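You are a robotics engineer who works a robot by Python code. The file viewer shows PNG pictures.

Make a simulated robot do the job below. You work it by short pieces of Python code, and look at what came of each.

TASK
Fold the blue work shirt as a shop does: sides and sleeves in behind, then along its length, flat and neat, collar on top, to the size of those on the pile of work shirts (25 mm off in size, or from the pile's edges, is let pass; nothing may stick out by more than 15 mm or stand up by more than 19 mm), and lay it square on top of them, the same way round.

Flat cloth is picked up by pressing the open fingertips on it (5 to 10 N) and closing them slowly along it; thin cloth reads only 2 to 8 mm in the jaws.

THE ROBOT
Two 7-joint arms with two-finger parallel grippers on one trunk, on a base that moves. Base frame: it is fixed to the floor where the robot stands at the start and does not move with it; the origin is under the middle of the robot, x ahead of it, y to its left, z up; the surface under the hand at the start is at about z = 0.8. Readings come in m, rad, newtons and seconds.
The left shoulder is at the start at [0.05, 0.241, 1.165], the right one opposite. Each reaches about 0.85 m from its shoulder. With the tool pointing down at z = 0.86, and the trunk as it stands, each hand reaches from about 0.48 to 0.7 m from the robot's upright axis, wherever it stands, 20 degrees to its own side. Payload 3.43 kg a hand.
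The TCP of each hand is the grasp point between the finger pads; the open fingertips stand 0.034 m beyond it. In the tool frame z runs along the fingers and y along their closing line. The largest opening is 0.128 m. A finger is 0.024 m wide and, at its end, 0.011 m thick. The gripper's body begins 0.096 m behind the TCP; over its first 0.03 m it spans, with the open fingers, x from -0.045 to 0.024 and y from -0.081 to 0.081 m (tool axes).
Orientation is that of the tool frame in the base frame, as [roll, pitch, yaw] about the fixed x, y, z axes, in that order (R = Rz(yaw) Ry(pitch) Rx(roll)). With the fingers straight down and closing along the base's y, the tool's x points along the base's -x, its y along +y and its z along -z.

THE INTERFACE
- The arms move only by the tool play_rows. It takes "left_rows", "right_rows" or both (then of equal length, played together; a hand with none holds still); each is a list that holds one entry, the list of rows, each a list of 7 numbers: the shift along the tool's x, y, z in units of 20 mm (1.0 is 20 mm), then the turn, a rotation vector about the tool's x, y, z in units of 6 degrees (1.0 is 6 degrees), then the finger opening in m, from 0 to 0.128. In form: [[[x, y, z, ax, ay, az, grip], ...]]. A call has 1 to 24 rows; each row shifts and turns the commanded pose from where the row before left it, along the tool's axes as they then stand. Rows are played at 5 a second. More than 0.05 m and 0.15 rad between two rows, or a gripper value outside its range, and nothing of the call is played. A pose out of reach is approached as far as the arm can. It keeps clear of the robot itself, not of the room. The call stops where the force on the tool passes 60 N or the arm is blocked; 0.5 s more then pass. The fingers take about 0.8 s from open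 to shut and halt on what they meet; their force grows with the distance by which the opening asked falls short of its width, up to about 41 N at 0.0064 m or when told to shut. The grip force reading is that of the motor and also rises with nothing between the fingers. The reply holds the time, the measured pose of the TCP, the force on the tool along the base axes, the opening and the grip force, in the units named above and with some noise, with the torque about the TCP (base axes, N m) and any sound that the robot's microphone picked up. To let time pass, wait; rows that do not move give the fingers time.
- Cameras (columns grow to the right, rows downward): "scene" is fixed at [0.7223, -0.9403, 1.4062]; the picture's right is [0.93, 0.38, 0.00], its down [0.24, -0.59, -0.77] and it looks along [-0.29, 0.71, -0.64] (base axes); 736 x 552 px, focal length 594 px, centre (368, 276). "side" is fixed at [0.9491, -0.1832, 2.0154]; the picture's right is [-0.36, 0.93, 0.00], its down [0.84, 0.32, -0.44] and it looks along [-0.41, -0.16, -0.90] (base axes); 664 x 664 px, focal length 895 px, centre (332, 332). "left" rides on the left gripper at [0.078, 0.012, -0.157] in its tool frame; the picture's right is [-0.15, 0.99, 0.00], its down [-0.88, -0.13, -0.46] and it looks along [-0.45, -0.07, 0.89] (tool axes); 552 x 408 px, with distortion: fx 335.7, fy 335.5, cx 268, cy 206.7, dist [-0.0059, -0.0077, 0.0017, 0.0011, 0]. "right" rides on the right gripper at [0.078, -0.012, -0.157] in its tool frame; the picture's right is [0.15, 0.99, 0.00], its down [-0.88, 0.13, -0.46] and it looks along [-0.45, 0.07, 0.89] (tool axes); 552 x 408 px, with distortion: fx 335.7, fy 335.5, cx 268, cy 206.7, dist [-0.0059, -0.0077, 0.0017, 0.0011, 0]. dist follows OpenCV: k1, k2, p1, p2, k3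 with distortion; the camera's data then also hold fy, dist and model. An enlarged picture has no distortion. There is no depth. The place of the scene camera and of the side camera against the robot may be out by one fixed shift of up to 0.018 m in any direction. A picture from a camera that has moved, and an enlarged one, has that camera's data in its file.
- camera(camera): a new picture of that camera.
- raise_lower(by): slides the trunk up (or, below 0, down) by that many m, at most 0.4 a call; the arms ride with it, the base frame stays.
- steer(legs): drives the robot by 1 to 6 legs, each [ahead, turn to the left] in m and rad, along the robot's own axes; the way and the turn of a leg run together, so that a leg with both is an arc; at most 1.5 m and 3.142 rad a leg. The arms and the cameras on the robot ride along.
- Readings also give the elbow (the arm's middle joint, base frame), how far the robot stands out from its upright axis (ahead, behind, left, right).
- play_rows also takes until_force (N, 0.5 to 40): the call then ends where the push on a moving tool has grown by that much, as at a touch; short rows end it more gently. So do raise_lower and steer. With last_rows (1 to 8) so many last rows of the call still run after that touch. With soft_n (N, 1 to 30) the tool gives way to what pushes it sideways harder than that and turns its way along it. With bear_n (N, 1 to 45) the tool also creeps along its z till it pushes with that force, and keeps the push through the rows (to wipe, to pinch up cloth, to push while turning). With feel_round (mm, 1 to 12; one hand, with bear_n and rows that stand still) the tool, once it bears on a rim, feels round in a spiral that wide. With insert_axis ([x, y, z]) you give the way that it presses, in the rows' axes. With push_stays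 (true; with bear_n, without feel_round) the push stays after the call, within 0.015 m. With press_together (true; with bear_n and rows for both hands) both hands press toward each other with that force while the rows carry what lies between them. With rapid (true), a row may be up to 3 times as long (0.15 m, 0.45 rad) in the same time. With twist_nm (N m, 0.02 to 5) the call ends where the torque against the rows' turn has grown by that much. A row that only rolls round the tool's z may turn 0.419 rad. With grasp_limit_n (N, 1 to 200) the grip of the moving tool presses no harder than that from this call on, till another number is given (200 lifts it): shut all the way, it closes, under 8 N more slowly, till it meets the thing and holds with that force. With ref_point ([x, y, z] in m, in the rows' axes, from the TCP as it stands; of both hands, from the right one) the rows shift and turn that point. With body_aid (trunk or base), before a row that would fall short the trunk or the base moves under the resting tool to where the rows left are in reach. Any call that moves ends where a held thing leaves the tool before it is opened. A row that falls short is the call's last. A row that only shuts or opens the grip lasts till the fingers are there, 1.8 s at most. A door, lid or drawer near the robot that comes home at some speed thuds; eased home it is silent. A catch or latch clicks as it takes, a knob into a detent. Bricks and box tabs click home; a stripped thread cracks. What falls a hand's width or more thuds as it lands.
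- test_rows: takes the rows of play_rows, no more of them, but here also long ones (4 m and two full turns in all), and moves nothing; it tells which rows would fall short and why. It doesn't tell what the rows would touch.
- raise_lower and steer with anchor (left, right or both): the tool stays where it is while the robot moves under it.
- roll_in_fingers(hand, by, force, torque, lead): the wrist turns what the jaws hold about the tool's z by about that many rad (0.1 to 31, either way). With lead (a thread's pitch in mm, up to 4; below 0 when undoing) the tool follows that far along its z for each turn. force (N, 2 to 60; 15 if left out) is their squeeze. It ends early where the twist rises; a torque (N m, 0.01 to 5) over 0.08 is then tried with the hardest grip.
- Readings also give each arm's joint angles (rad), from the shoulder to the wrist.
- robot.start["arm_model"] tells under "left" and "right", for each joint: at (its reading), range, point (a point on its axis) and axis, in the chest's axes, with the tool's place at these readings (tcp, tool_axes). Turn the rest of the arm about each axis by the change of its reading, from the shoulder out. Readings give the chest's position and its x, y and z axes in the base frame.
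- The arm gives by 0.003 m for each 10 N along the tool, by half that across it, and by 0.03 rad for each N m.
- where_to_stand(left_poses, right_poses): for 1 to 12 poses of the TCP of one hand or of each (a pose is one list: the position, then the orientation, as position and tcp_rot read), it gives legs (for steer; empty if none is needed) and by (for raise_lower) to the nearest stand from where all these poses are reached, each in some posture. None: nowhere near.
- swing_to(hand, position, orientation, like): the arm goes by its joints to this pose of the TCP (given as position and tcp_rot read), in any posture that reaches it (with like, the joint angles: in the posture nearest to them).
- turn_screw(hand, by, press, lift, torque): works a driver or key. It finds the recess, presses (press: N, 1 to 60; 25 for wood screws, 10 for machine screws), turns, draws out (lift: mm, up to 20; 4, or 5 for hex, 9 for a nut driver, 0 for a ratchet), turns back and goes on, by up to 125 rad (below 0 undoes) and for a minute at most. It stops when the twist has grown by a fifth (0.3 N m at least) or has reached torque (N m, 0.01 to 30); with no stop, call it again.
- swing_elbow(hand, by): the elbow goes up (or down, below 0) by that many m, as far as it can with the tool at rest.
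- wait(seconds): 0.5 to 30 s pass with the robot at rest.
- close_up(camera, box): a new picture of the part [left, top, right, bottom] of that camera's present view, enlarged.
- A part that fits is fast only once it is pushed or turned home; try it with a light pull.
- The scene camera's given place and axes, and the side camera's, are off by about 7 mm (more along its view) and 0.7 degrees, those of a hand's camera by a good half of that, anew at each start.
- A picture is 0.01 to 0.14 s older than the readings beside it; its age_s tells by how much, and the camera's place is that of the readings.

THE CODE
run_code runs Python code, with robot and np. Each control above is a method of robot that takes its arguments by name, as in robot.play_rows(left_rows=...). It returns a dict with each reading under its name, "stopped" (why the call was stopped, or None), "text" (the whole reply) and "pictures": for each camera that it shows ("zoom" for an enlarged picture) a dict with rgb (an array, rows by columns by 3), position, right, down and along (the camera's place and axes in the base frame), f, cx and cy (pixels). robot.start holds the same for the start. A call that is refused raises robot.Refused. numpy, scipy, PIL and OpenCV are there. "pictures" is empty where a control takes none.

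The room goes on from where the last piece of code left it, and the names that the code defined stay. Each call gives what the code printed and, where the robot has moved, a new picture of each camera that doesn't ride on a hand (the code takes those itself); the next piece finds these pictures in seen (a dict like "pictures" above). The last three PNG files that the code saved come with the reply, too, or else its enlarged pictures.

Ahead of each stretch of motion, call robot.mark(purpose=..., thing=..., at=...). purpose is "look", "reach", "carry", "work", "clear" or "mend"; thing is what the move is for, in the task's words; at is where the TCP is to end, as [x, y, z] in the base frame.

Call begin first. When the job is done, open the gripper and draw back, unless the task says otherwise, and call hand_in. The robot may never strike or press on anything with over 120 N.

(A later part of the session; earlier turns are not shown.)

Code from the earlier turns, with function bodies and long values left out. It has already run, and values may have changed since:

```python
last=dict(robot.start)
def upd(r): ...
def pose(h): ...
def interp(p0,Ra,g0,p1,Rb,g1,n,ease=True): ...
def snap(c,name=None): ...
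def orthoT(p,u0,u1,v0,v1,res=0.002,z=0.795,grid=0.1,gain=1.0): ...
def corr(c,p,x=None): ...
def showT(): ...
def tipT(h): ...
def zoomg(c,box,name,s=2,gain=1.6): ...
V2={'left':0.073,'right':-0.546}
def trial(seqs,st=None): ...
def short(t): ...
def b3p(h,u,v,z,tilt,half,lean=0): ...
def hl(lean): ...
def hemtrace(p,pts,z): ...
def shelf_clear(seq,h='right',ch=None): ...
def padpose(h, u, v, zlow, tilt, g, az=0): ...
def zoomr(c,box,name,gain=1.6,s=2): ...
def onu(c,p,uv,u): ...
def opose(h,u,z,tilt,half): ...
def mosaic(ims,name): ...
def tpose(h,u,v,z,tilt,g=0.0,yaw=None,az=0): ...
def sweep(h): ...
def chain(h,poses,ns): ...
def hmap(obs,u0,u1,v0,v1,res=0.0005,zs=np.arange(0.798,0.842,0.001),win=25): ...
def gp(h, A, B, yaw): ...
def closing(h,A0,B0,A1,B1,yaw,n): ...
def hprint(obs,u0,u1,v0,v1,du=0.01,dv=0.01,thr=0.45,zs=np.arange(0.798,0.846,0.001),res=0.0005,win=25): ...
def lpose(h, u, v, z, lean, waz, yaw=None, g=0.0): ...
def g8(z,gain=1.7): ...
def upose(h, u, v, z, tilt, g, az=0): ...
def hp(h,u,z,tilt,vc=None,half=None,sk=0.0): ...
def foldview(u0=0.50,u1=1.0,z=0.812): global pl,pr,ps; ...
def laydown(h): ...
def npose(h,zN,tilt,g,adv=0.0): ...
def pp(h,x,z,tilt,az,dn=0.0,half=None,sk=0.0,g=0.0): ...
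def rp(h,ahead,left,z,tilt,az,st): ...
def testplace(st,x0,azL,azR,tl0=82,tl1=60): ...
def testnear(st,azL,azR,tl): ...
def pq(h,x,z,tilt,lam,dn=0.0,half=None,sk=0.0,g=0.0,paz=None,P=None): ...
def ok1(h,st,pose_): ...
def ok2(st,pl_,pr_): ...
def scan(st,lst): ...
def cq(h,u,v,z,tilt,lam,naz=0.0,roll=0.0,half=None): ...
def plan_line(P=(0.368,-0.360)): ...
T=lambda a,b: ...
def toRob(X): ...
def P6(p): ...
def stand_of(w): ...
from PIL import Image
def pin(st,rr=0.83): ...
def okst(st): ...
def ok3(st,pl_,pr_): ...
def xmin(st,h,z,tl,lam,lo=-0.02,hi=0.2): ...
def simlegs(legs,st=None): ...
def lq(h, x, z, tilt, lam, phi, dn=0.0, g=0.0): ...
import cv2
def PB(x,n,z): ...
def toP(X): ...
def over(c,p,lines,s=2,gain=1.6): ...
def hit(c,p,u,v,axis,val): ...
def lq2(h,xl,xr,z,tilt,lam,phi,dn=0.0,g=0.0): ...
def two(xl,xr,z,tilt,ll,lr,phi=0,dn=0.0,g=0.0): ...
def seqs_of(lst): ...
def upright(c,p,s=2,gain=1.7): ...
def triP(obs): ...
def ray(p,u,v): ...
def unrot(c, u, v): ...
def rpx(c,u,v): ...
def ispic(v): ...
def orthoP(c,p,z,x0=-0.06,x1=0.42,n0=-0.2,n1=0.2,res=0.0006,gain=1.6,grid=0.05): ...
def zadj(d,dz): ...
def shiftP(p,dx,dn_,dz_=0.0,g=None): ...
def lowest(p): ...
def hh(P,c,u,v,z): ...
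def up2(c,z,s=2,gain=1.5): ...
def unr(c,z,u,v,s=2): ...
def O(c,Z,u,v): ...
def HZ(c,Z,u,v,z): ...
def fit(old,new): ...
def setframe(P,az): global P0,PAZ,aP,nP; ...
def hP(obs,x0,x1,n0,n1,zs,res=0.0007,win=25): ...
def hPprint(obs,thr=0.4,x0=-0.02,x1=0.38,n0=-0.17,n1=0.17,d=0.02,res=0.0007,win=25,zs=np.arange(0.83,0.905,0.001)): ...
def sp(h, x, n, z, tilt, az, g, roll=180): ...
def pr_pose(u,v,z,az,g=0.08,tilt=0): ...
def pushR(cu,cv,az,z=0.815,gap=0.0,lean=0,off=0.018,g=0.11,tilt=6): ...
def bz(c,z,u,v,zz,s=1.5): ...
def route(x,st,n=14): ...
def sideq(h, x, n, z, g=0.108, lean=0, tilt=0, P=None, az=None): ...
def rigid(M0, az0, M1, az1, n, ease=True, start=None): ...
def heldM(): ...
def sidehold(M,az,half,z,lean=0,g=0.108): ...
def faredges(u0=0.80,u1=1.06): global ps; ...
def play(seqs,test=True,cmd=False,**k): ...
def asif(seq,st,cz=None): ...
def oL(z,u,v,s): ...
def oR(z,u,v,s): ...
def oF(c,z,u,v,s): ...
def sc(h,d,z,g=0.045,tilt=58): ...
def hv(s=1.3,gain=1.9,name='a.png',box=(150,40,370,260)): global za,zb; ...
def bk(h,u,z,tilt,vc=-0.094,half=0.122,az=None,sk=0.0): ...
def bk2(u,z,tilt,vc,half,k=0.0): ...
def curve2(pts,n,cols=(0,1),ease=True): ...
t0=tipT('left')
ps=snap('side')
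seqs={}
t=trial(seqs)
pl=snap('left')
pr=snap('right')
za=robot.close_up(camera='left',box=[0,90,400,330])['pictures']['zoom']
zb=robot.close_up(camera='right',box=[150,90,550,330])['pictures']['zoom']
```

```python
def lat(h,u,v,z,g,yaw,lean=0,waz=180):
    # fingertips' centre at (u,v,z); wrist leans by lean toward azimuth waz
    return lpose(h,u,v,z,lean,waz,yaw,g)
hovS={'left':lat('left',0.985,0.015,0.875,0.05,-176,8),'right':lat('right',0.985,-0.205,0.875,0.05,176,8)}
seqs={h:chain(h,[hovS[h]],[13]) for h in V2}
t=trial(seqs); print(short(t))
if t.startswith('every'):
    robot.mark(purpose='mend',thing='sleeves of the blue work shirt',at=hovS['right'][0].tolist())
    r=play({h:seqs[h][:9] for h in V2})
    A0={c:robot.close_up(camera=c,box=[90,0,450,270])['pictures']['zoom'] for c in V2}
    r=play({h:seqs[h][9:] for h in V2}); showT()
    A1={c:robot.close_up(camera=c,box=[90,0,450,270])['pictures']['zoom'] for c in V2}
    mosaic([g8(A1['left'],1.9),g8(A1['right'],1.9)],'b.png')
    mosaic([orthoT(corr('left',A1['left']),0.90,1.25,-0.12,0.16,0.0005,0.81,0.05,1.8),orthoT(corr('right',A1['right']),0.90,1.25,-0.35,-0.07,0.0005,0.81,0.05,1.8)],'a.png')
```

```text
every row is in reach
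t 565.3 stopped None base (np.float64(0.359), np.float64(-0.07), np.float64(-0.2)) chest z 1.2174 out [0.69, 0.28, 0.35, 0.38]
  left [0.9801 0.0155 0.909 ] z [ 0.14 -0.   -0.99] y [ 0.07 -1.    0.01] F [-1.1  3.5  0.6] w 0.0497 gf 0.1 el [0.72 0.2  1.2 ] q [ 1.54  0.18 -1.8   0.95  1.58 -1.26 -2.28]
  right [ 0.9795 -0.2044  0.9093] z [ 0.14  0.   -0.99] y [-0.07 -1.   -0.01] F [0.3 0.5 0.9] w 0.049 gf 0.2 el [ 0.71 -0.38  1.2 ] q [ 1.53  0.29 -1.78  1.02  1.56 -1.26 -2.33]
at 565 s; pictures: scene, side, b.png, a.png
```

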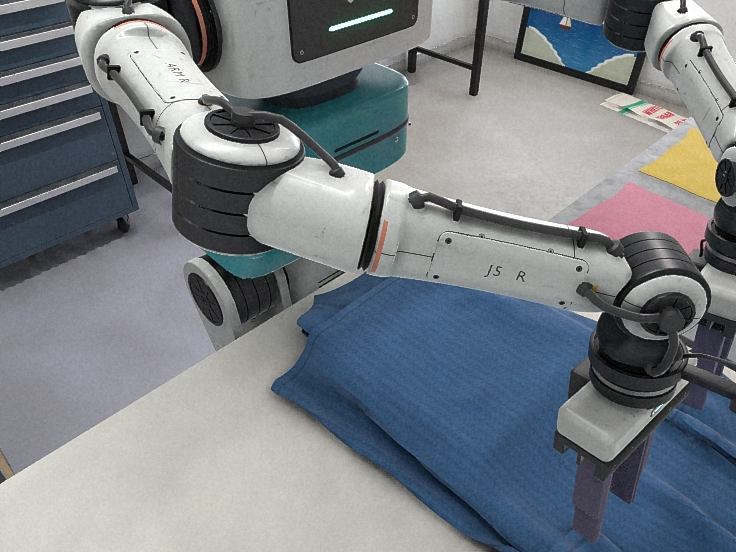

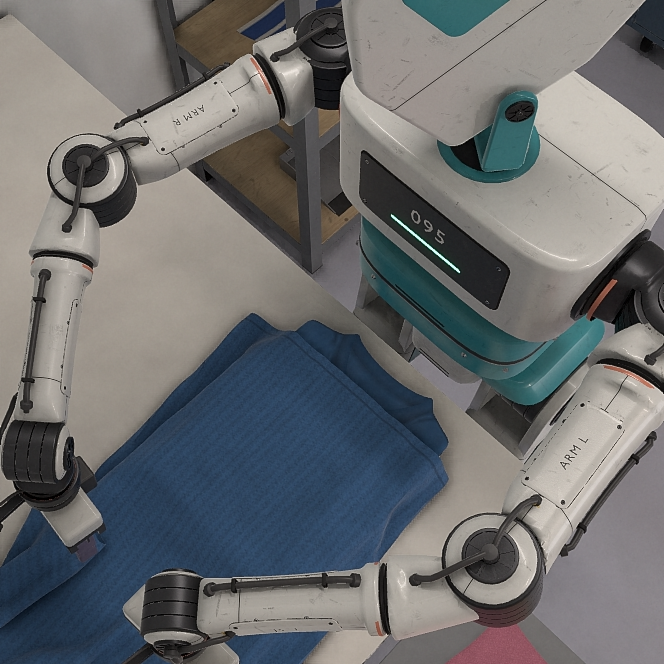

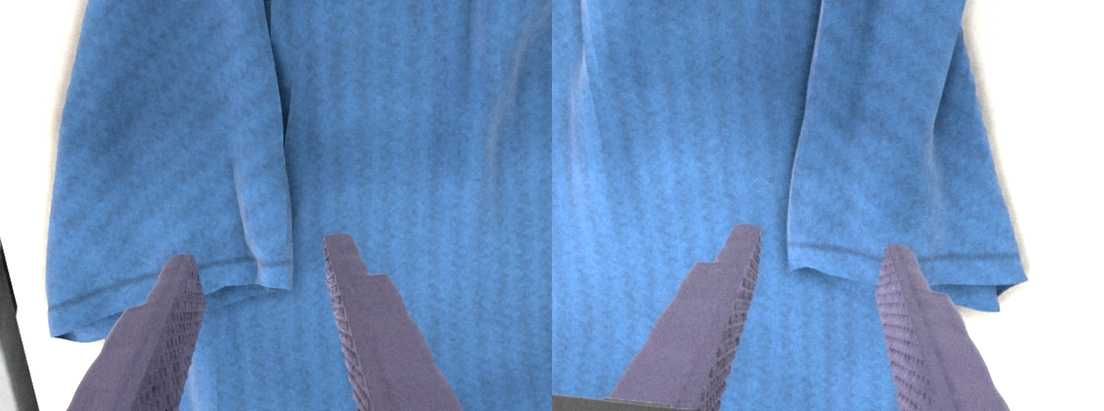

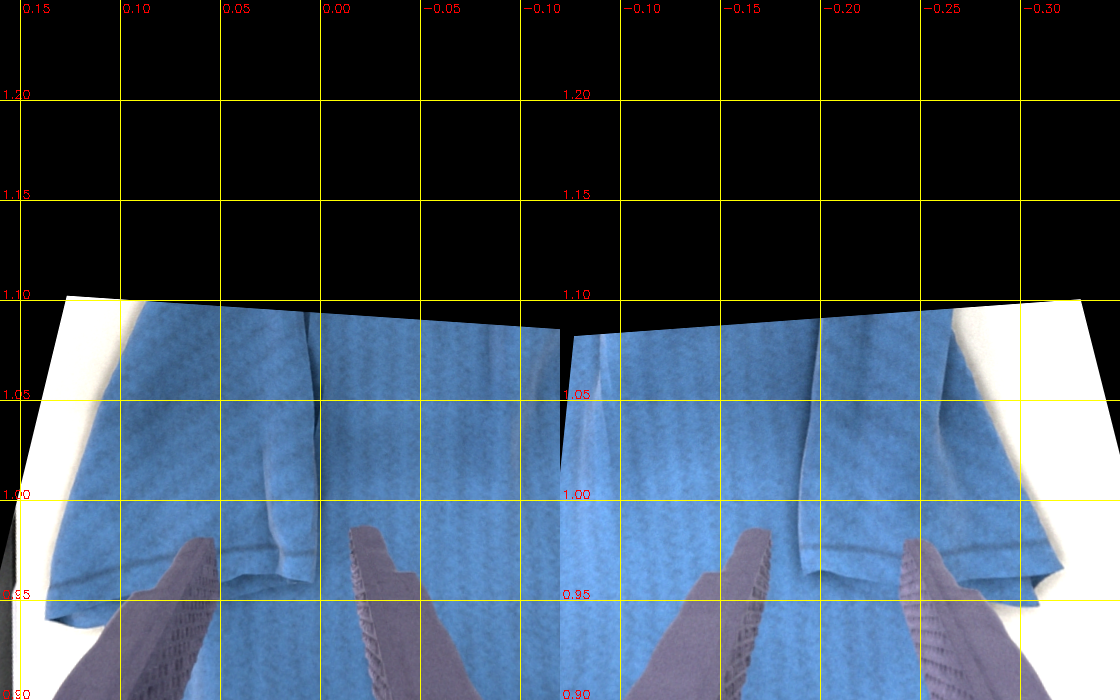

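```python
print('left'); hprint([('left',A0['left']),('left',A1['left'])],0.95,1.05,-0.05,0.08,du=0.01,dv=0.008,zs=np.arange(0.796,0.84,0.001),thr=0.45)
print('right'); _=hprint([('right',A0['right']),('right',A1['right'])],0.95,1.05,-0.27,-0.14,du=0.01,dv=0.008,zs=np.arange(0.796,0.84,0.001),thr=0.45)
```

```text
left
        72   64   56   48   40   32   24   16    8   -0   -8  -16  -24  -32  -40  -48
1.040    7    7    7    7    6    8   11   18   17   16    7    2    1    1    1    2
1.030    7    7    7    7    7    9   14   19   20   19    8    0    1    2    1    2
1.020    7    9    9    9    7   10   13   20   19   18   15    .    .    .    1    2
1.010   10   11   12   11    9   10   14   20   19   18   15    .    .    .    .    .
1.000   12   13   15   12    9   10   13   21   20   18   12    .    .    .    .    .
0.990    .   11   15   13   10   11   14   22   21   18   10   -2    .   35    .    .
0.980    .    .    .    8   13   13   15   19   18   17   15    .    .    .    .    .
0.970    .    .    .   -1   15   13   17   19   16   15   12   22    .    .    .   21
0.960    .    .   -4   -2   15   11   15   16   16   15    5   17    .    .    .   21
right
      -148 -156 -164 -172 -180 -188 -196 -204 -212 -220 -228 -236 -244 -252 -260 -268
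1.040    5    6    5    5    5   12   13   20   21   24   28   33   34   24   23   17
1.030    6    7    4    .    5   11   12   20   20   24   28   33   35   29   24   19
1.020    7    .    .    .    .   12   12   20   20   24   29   33   34   29   23   17
1.010    .    .    .    .    .   13   14   21   21   23   27   31   34   32   26   21
1.000    .    .    .    .    6   15   15   25   22   22   28   31   34   33   26   22
0.990    .    .    .   -2    9   16   18   26   21   23   26   31   32   31    .   23
0.980    .    .    .   -3   10   17   18   23   21   20   27   28    .    .    .    .
0.970    .    .    .    1    8   16   17   19   20   21   25    6    .    .    .    .
0.960    .    .    .   -4    .   13   15   15   15   19   22    .    .    .    .    .
at 565 s; pictures: none, as the robot has not moved
```

```python
YS={'left':-176,'right':176}
V0={'left':0.0145,'right':-0.2035}; V1={'left':0.011,'right':-0.200}; ZS={'left':0.8095,'right':0.811}
seqs={}
for h in V2:
    s=chain(h,[lat(h,0.979,V0[h],ZS[h],0.044,YS[h],8)],[5])
    s+=[lat(h,0.979,V0[h]+(V1[h]-V0[h])*k,ZS[h],g,YS[h],8) for k,g in[(0.3,0.036),(0.6,0.027),(0.9,0.018),(1,0.012)]]
    s+=[lat(h,0.979,V1[h],ZS[h]+0.001,0.0,YS[h],8)]*4
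    seqs[h]=s
r=play(seqs,grasp_limit_n=14); showT()
seqs={h:chain(h,[lat(h,0.992,V1[h],0.86,0.0,YS[h]+(8 if h=='left' else -8),8)],[4]) for h in V2}
r=play(seqs); showT()
A1={c:robot.close_up(camera=c,box=[90,0,450,270])['pictures']['zoom'] for c in V2}
mosaic([g8(A1['left'],1.9),g8(A1['right'],1.9)],'b.png')
```

```text
t 570.1 stopped None base (np.float64(0.359), np.float64(-0.07), np.float64(-0.2)) chest z 1.2194 out [0.69, 0.28, 0.34, 0.37]
  left [0.974  0.0113 0.8448] z [ 0.14 -0.   -0.99] y [ 0.07 -1.    0.01] F [-2.8  2.1 -0.7] w 0.0045 gf 13.0 el [0.72 0.19 1.17] q [ 1.43  0.14 -1.84  0.88  1.54 -1.15 -2.29]
  right [ 0.9744 -0.2004  0.8458] z [ 0.14 -0.   -0.99] y [-0.07 -1.   -0.01] F [ 0.1 -0.6  0.9] w 0.0029 gf 18.3 el [ 0.71 -0.37  1.17] q [ 1.43  0.25 -1.82  0.95  1.52 -1.16 -2.32]
t 571.5 stopped None base (np.float64(0.359), np.float64(-0.07), np.float64(-0.2)) chest z 1.2193 out [0.7, 0.28, 0.33, 0.36]
  left [0.9876 0.0101 0.8927] z [ 0.14  0.   -0.99] y [ 0.21 -0.98  0.03] F [-2.4  2.7 -1.7] w 0.0045 gf 12.7 el [0.72 0.19 1.19] q [ 1.49  0.12 -1.79  0.83  1.57 -1.25 -2.19]
  right [ 0.988  -0.1989  0.8933] z [ 0.13  0.   -0.99] y [-0.2  -0.98 -0.03] F [ 0.2 -0.4  0.5] w 0.0029 gf 18.2 el [ 0.72 -0.37  1.19] q [ 1.49  0.24 -1.77  0.92  1.55 -1.25 -2.23]
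at 572 s; pictures: scene, side, b.png
```

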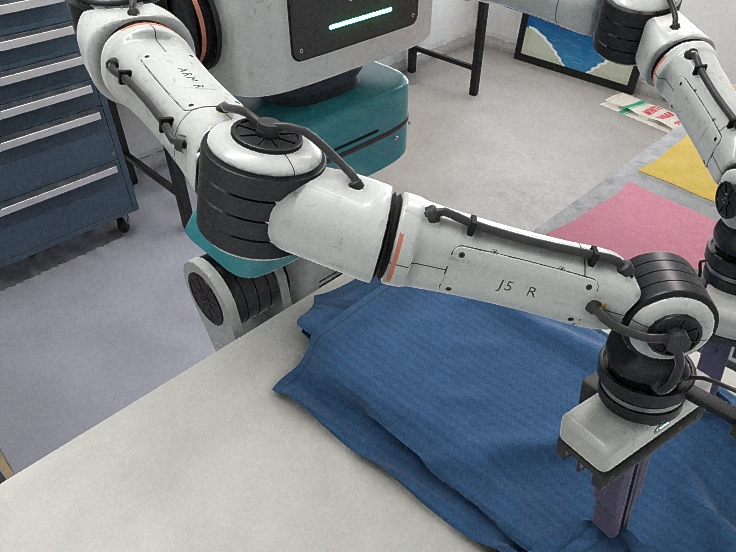

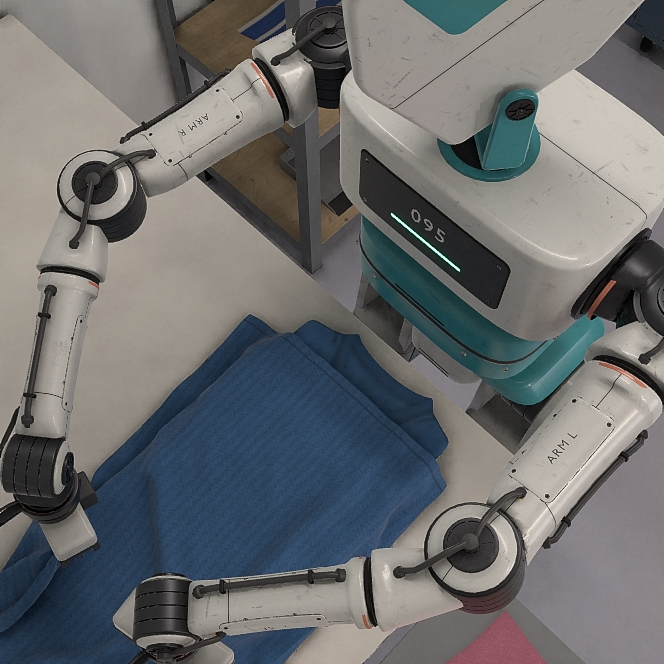

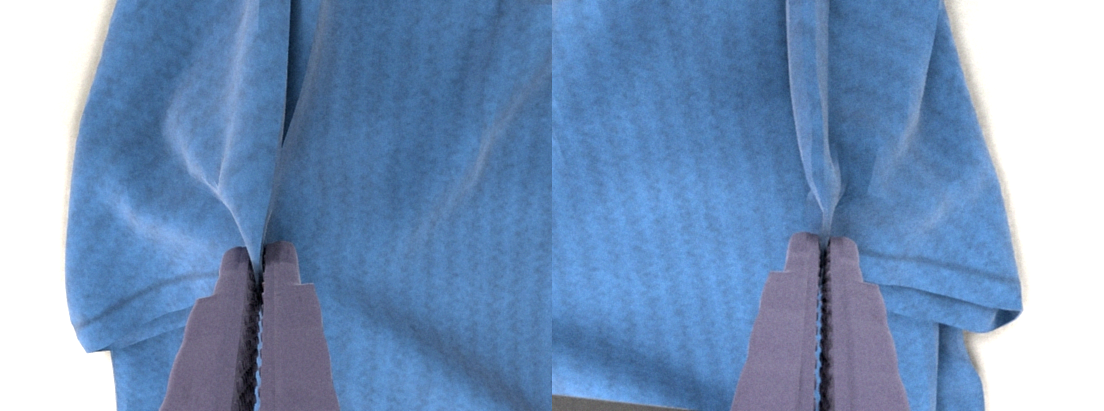

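```python
za=robot.close_up(camera='left',box=[190,90,350,250])['pictures']['zoom']; zb=robot.close_up(camera='right',box=[190,90,350,250])['pictures']['zoom']
mosaic([cv2.resize(g8(za,2.0),None,fx=1.4,fy=1.4),cv2.resize(g8(zb,2.0),None,fx=1.4,fy=1.4)],'a.png')
z=zoomg('scene',[480,330,736,552],'b.png',s=1.5,gain=2.3)
z=zoomg('side',[0,400,380,664],'c.png',s=1.8,gain=2.6)
```

```text
at 572 s; pictures: a.png, b.png, c.png
```

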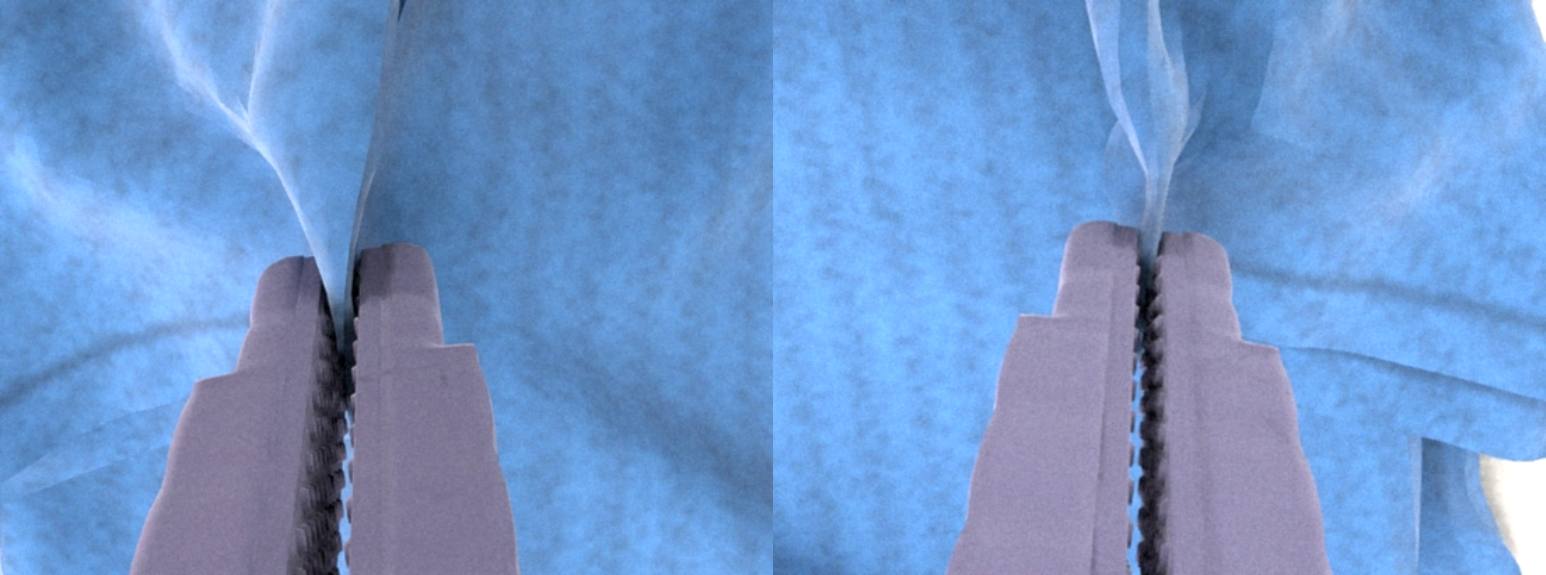

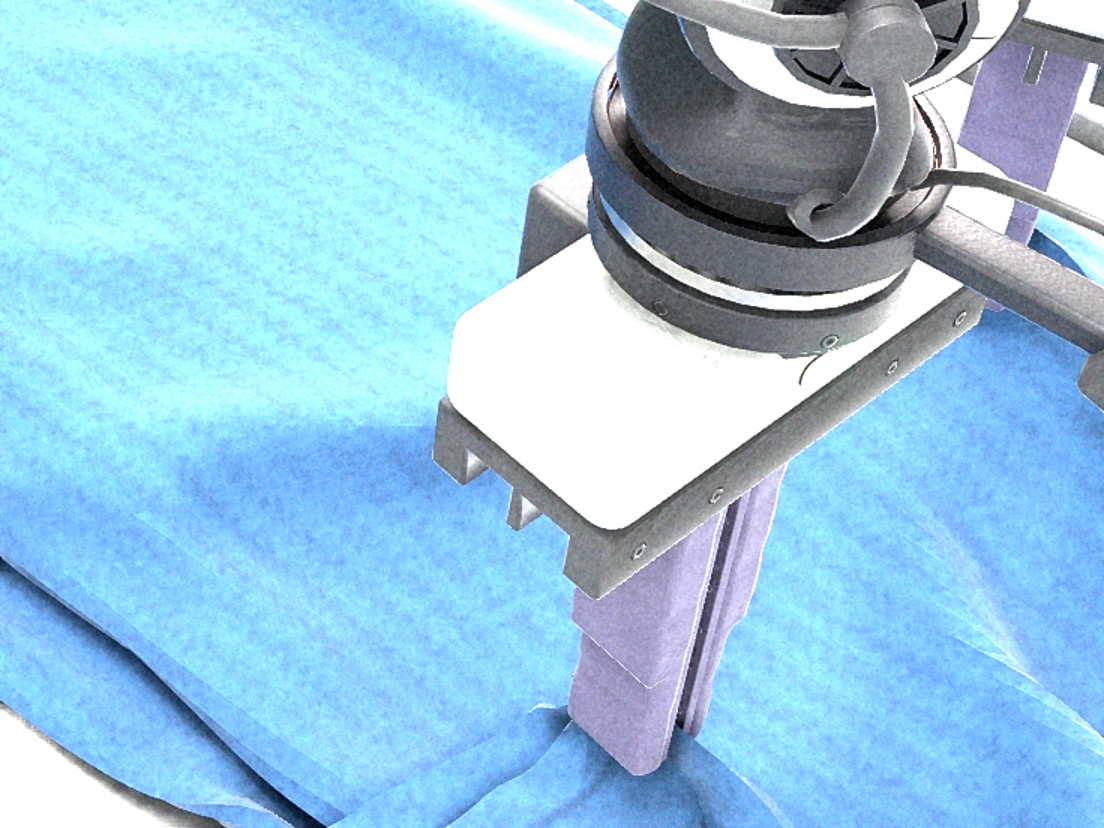

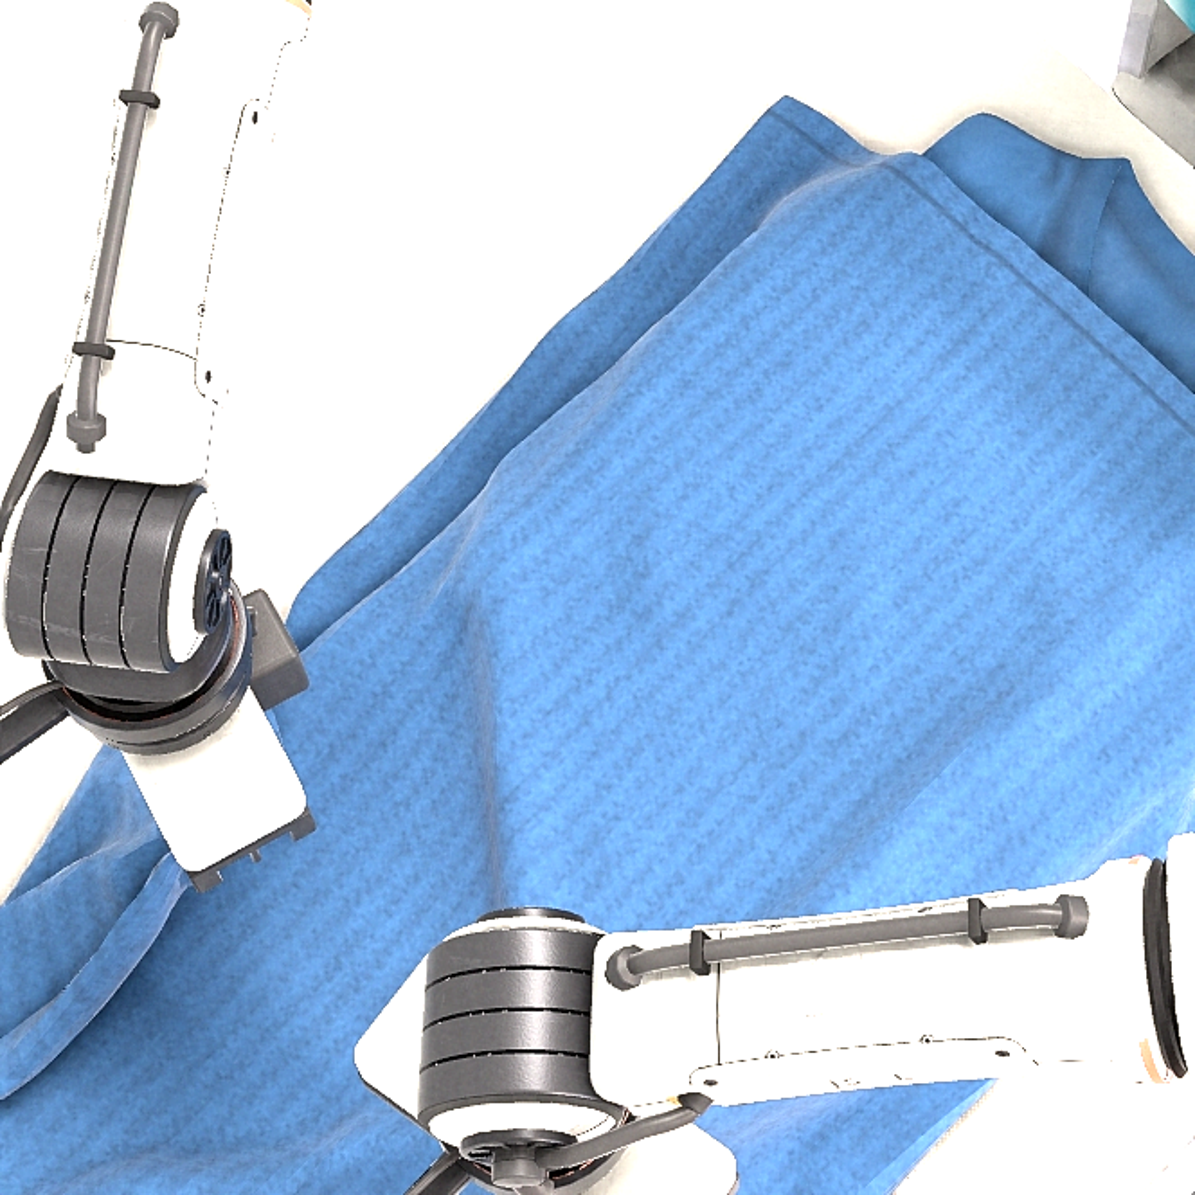

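```python
h='left'
s=chain(h,[lat(h,0.977,0.010,0.8105,0.0,YS[h],8)],[5])
s+=[lat(h,0.977,v,0.8095,g,YS[h],8) for v,g in[(0.009,0.014),(0.007,0.026),(0.006,0.038),(0.006,0.044)]]
s+=interp(*s[-1],*lat(h,0.979,0.012,0.86,0.05,YS[h],8),4)
robot.mark(purpose='mend',thing='left sleeve of the blue work shirt',at=s[-1][0].tolist())
r=play({h:s}); showT()
B0=robot.close_up(camera='left',box=[90,0,450,270])['pictures']['zoom']
Image.fromarray(g8(B0,1.9)).resize((1104,822),Image.BICUBIC).save('b.png')
z=zoomg('side',[0,400,380,664],'c.png',s=1.4,gain=2.6)
```

```text
t 574.7 stopped None base (np.float64(0.359), np.float64(-0.07), np.float64(-0.2)) chest z 1.2186 out [0.7, 0.28, 0.34, 0.36]
  left [0.9752 0.0128 0.8943] z [ 0.14  0.01 -0.99] y [ 0.07 -1.    0.  ] F [-3.3  3.2 -1.7] w 0.0506 gf 0.0 el [0.72 0.2  1.2 ] q [ 1.51  0.17 -1.81  0.95  1.56 -1.24 -2.26]
  right [ 0.9879 -0.1992  0.893 ] z [ 0.14  0.   -0.99] y [-0.2  -0.98 -0.03] F [-0.  -0.4  0.7] w 0.0029 gf 18.4 el [ 0.72 -0.37  1.19] q [ 1.49  0.24 -1.77  0.92  1.55 -1.25 -2.23]
at 575 s; pictures: scene, side, b.png, c.png
```

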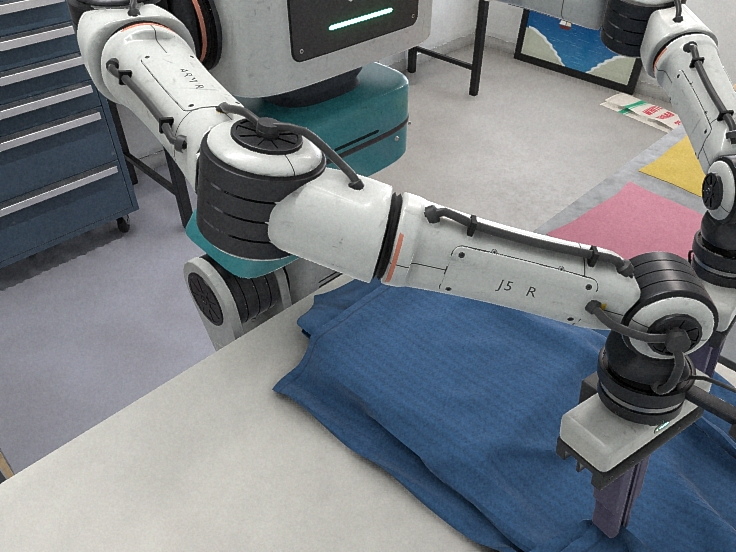

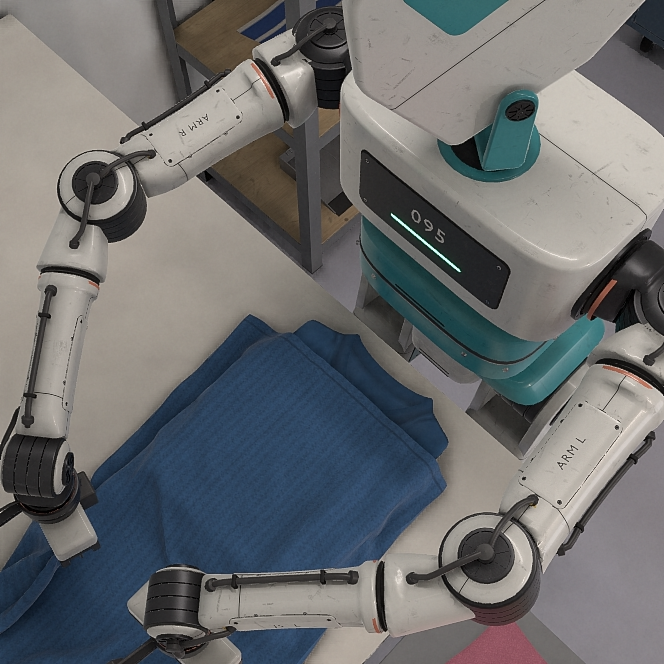

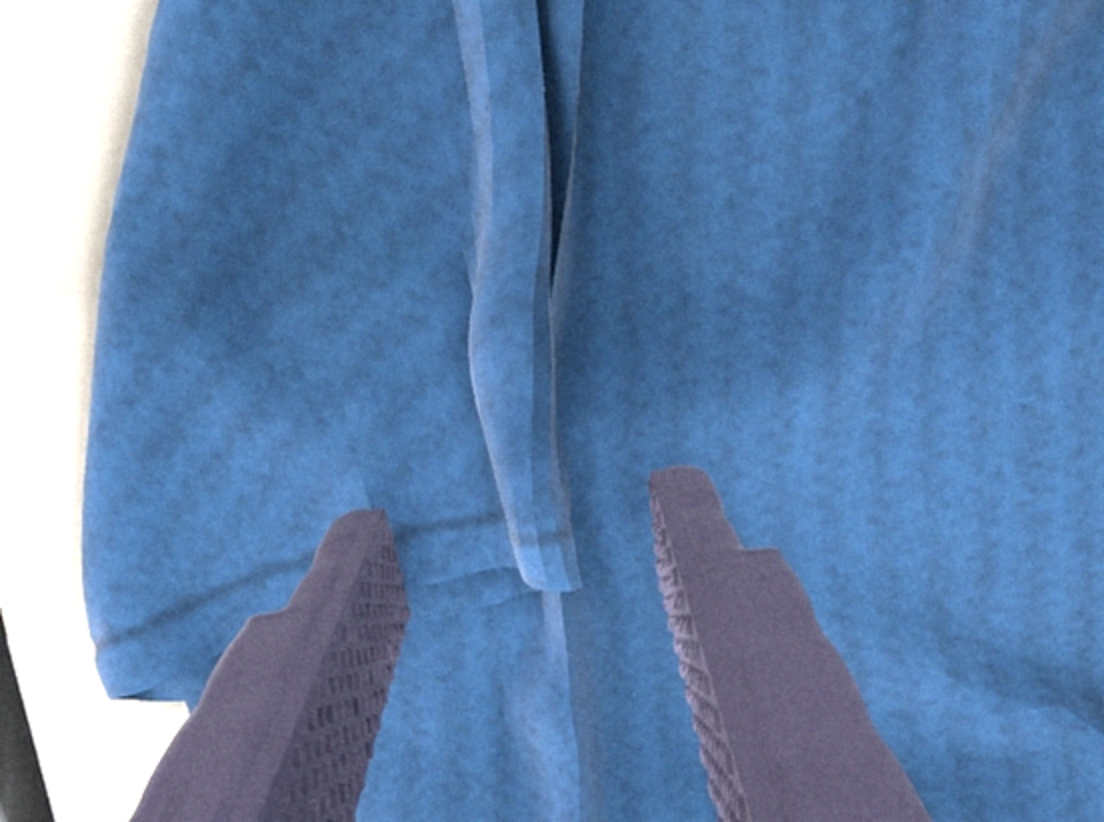

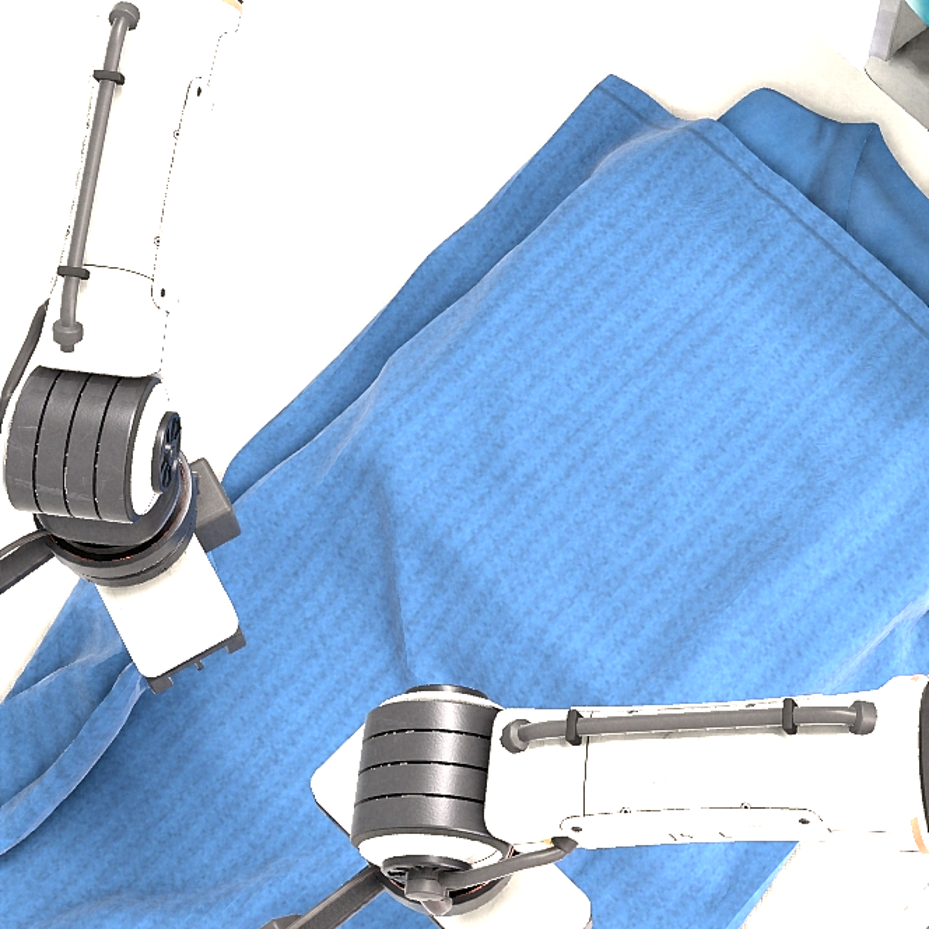

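```python
r=play({'left':chain('left',[lat('left',0.979,0.012,0.838,0.044,-160,8)],[4])})
B1=robot.close_up(camera='left',box=[90,0,450,270])['pictures']['zoom']
B2=robot.close_up(camera='left',box=[190,90,350,210])['pictures']['zoom']
Image.fromarray(g8(B2,2.0)).resize((1104,822),Image.BICUBIC).save('b.png')
_=hprint([('left',B0),('left',B1)],0.93,1.06,-0.022,0.05,du=0.01,dv=0.004,zs=np.arange(0.796,0.845,0.001),thr=0.4,win=17)
```

```text
46   42   38   34   30   26   22   18   14   10    6    2   -2   -6  -10  -14  -18
1.050   13   11   10    6    6   10   13   20   24   29   26   26   24   15    9    6    6
1.040   10   11   11   14   18   15   20   21   28   31   26   25   22    8    7    6    2
1.030   10    8    8    9    9   12   12   21   32   34   26   21   14    7    5    5    0
1.020   12   12    8   12   14   21   22   28   35   37   36   26    8    7    4    5    8
1.010   14    7   10   11   15   23   24   33   37   38   38   28   13    8    6    6    5
1.000   16   18   10   12   14   23   24   26   39   40   38   32   12    9    4    0   -4
0.990   14   14   12    7   14   22   24   26   37   39    .   -4   10   11    7    .    .
0.980    5    2    7    8   14   19   19   21    .   31   28   10    8    8    0    .    .
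0.970    .   40   -4   -4    4    4    3   34   29   44   32   30    8    7    3    7   22
0.960    .   23    .    .   -2    7   18   25   25   21   25   30   20   10    4   39   33
0.950    .   24    .    .   43   -2    6    8   13   19   23   18   12    8    5    0   33
0.940    .    3    2    .   44   26    8   10   16   23   23   17    9    7    6    3   -2
at 576 s; pictures: scene, side, b.png
```

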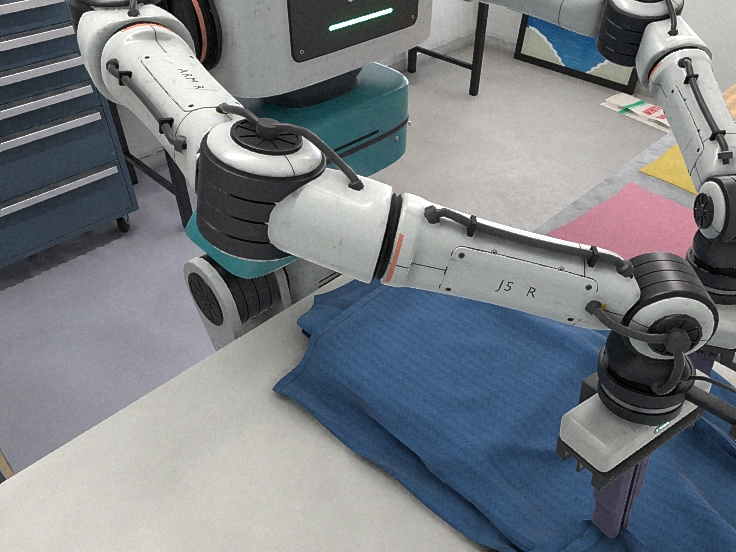

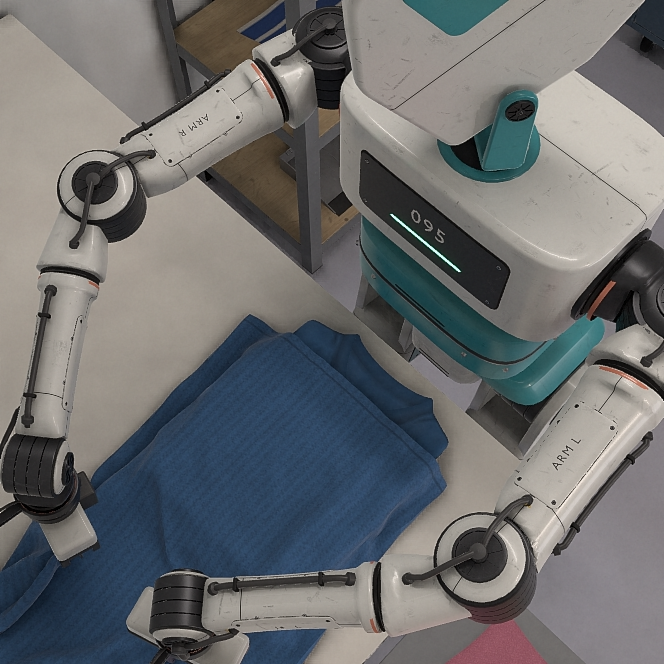

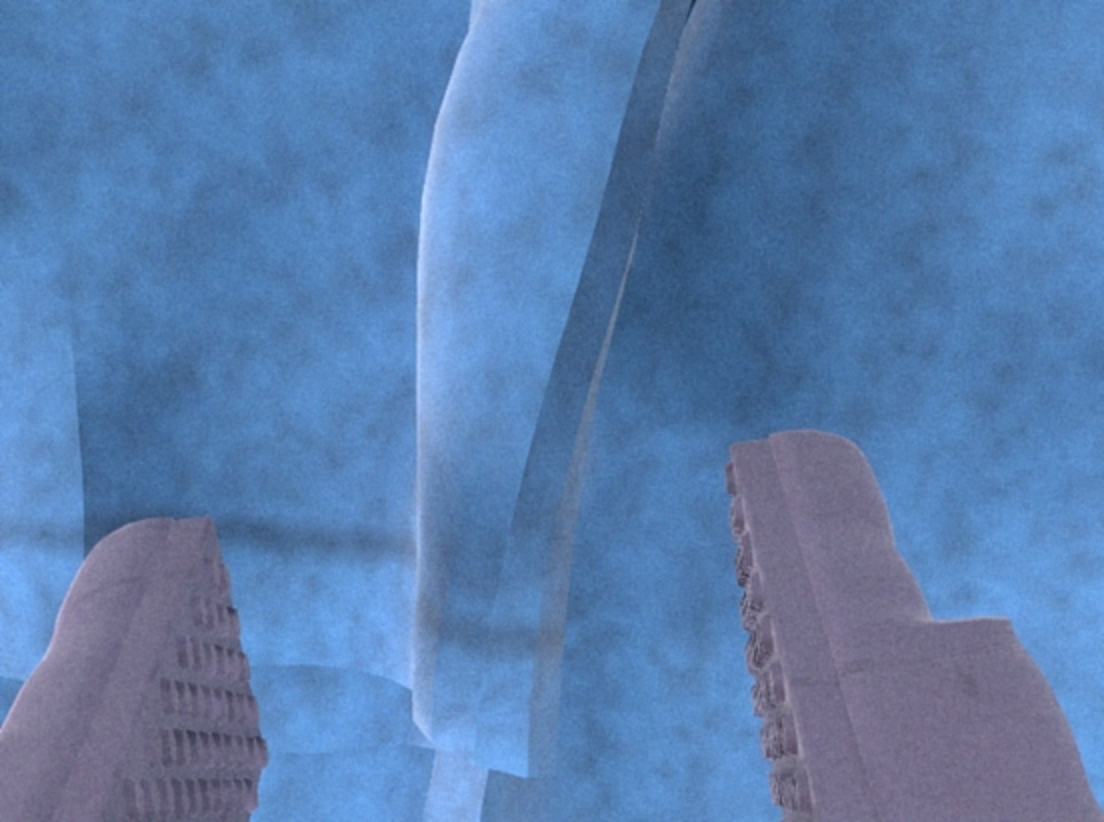

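```python
h='left'
s=chain(h,[lat(h,0.984,0.008,0.8285,0.03,-174,8)],[3])
s+=[lat(h,0.984,0.008,0.8285,g,-174,8) for g in(0.02,0.012)]+[lat(h,0.984,0.008,0.829,0.0,-174,8)]*4
r=play({h:s},grasp_limit_n=14); print(last['left_grip_width'],last['left_grasp_force'])
r=play({h:chain(h,[lat(h,0.992,0.03,0.868,0.0,-174,8)],[4])}); showT()
B1=robot.close_up(camera='left',box=[90,0,450,270])['pictures']['zoom']
Image.fromarray(g8(B1,2.0)).resize((1104,822),Image.BICUBIC).save('b.png')
z=zoomg('side',[0,400,380,664],'c.png',s=1.4,gain=2.6)
```

```text
0.0025 13.2
t 581.0 stopped None base (np.float64(0.359), np.float64(-0.07), np.float64(-0.2)) chest z 1.2184 out [0.7, 0.28, 0.35, 0.36]
  left [0.9876 0.0298 0.9019] z [ 0.13 -0.   -0.99] y [ 0.1  -0.99  0.02] F [-0.9  2.2 -2.6] w 0.0025 gf 13.5 el [0.72 0.21 1.2 ] q [ 1.53  0.18 -1.83  0.89  1.62 -1.24 -2.31]
  right [ 0.9881 -0.1995  0.8933] z [ 0.14 -0.   -0.99] y [-0.2  -0.98 -0.03] F [-0.1  0.1  1.3] w 0.0029 gf 18.7 el [ 0.72 -0.37  1.19] q [ 1.5   0.24 -1.78  0.92  1.57 -1.24 -2.23]
at 581 s; pictures: scene, side, b.png, c.png
```

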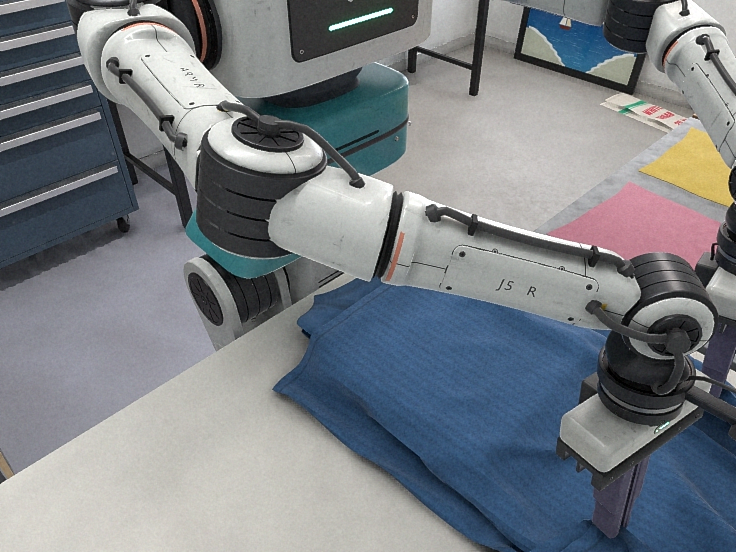

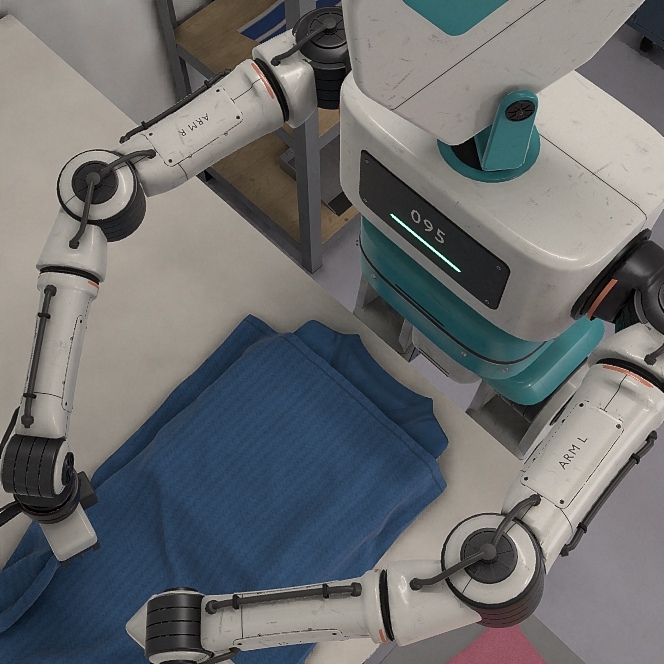

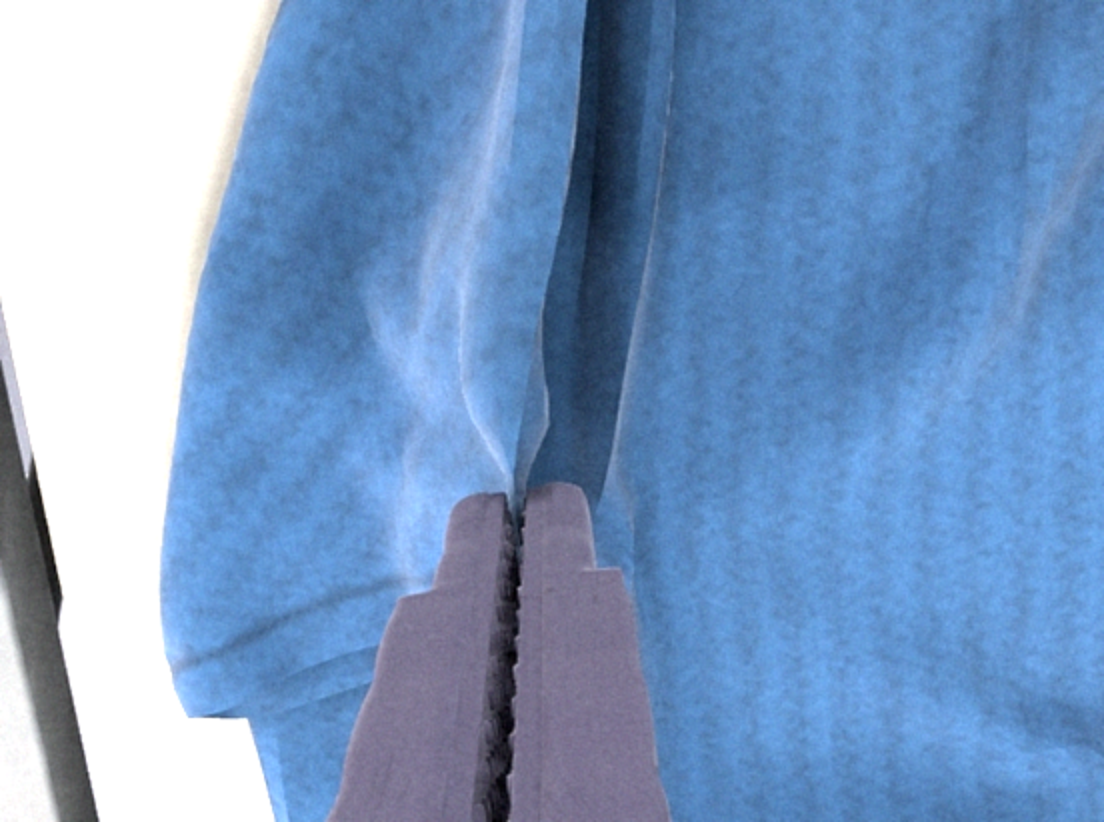

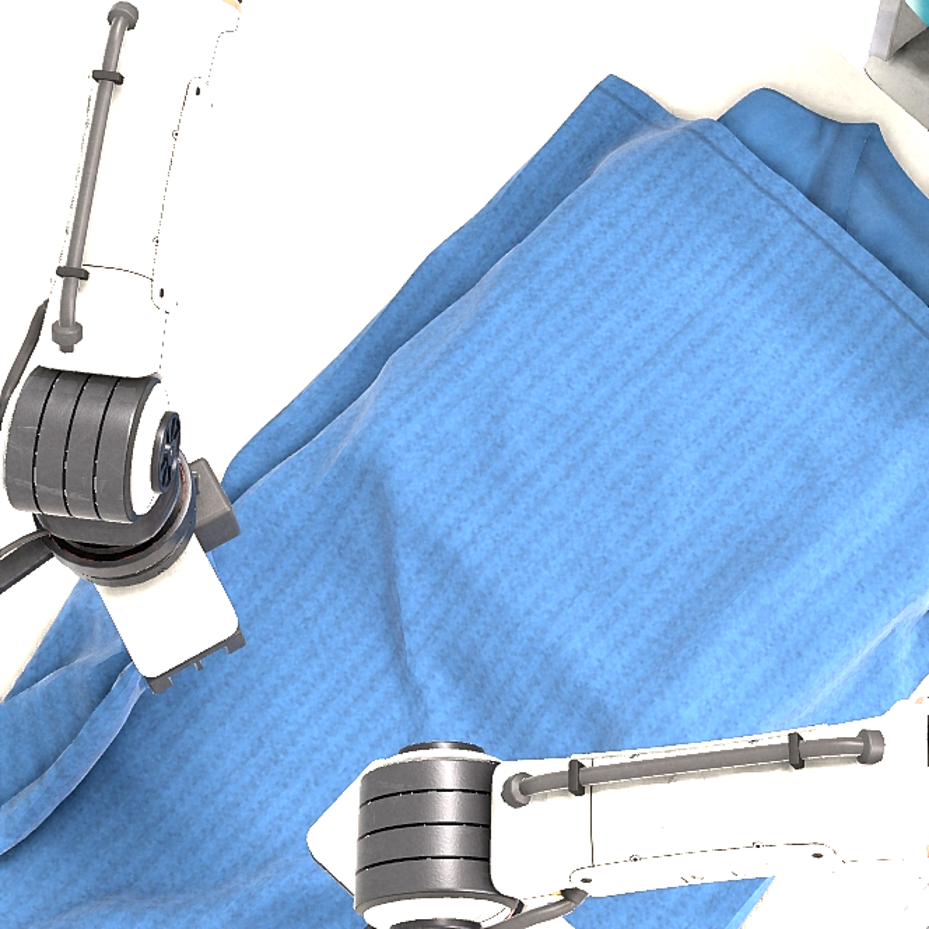

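```python
seqs={}
for h in V2:
    sg=1 if h=='left' else -1; t0=tipT(h); y0=-174 if sg>0 else 168; y1=-186 if sg>0 else 186
    pts=[(t0[0],t0[1],t0[2],8,y0),(1.02,-0.094+sg*0.225,0.915,12,(y0+y1)/2),(1.05,-0.094+sg*0.31,0.90,16,y1),(1.058,-0.094+sg*0.346,0.875,17,y1)]
    seqs[h]=[lat(h,u,v,z,0.0,y,l) for u,v,z,l,y in curve2(pts,14,(0,1,2))]
t=trial(seqs); print(short(t))
if t.startswith('every'):
    robot.mark(purpose='mend',thing='sleeves of the blue work shirt',at=seqs['left'][-1][0].tolist())
    r=play(seqs); showT()
    pl=snap('left'); pr=snap('right'); mosaic([g8(pl,1.7),g8(pr,1.7)],'b.png')
    ps=snap('side'); Image.fromarray(orthoT(corr('side',ps),0.48,1.15,-0.48,0.2,0.0008,0.82,0.05,2.4)).save('a.png')
```

```text
right hand would fall short: row 13, 14 (row 13: joint 7 at its end (1 is at the shoulder); short by 0.012 m and 0.0 rad; another posture of the arm reaches the last pose)
at 581 s; pictures: scene, side
```

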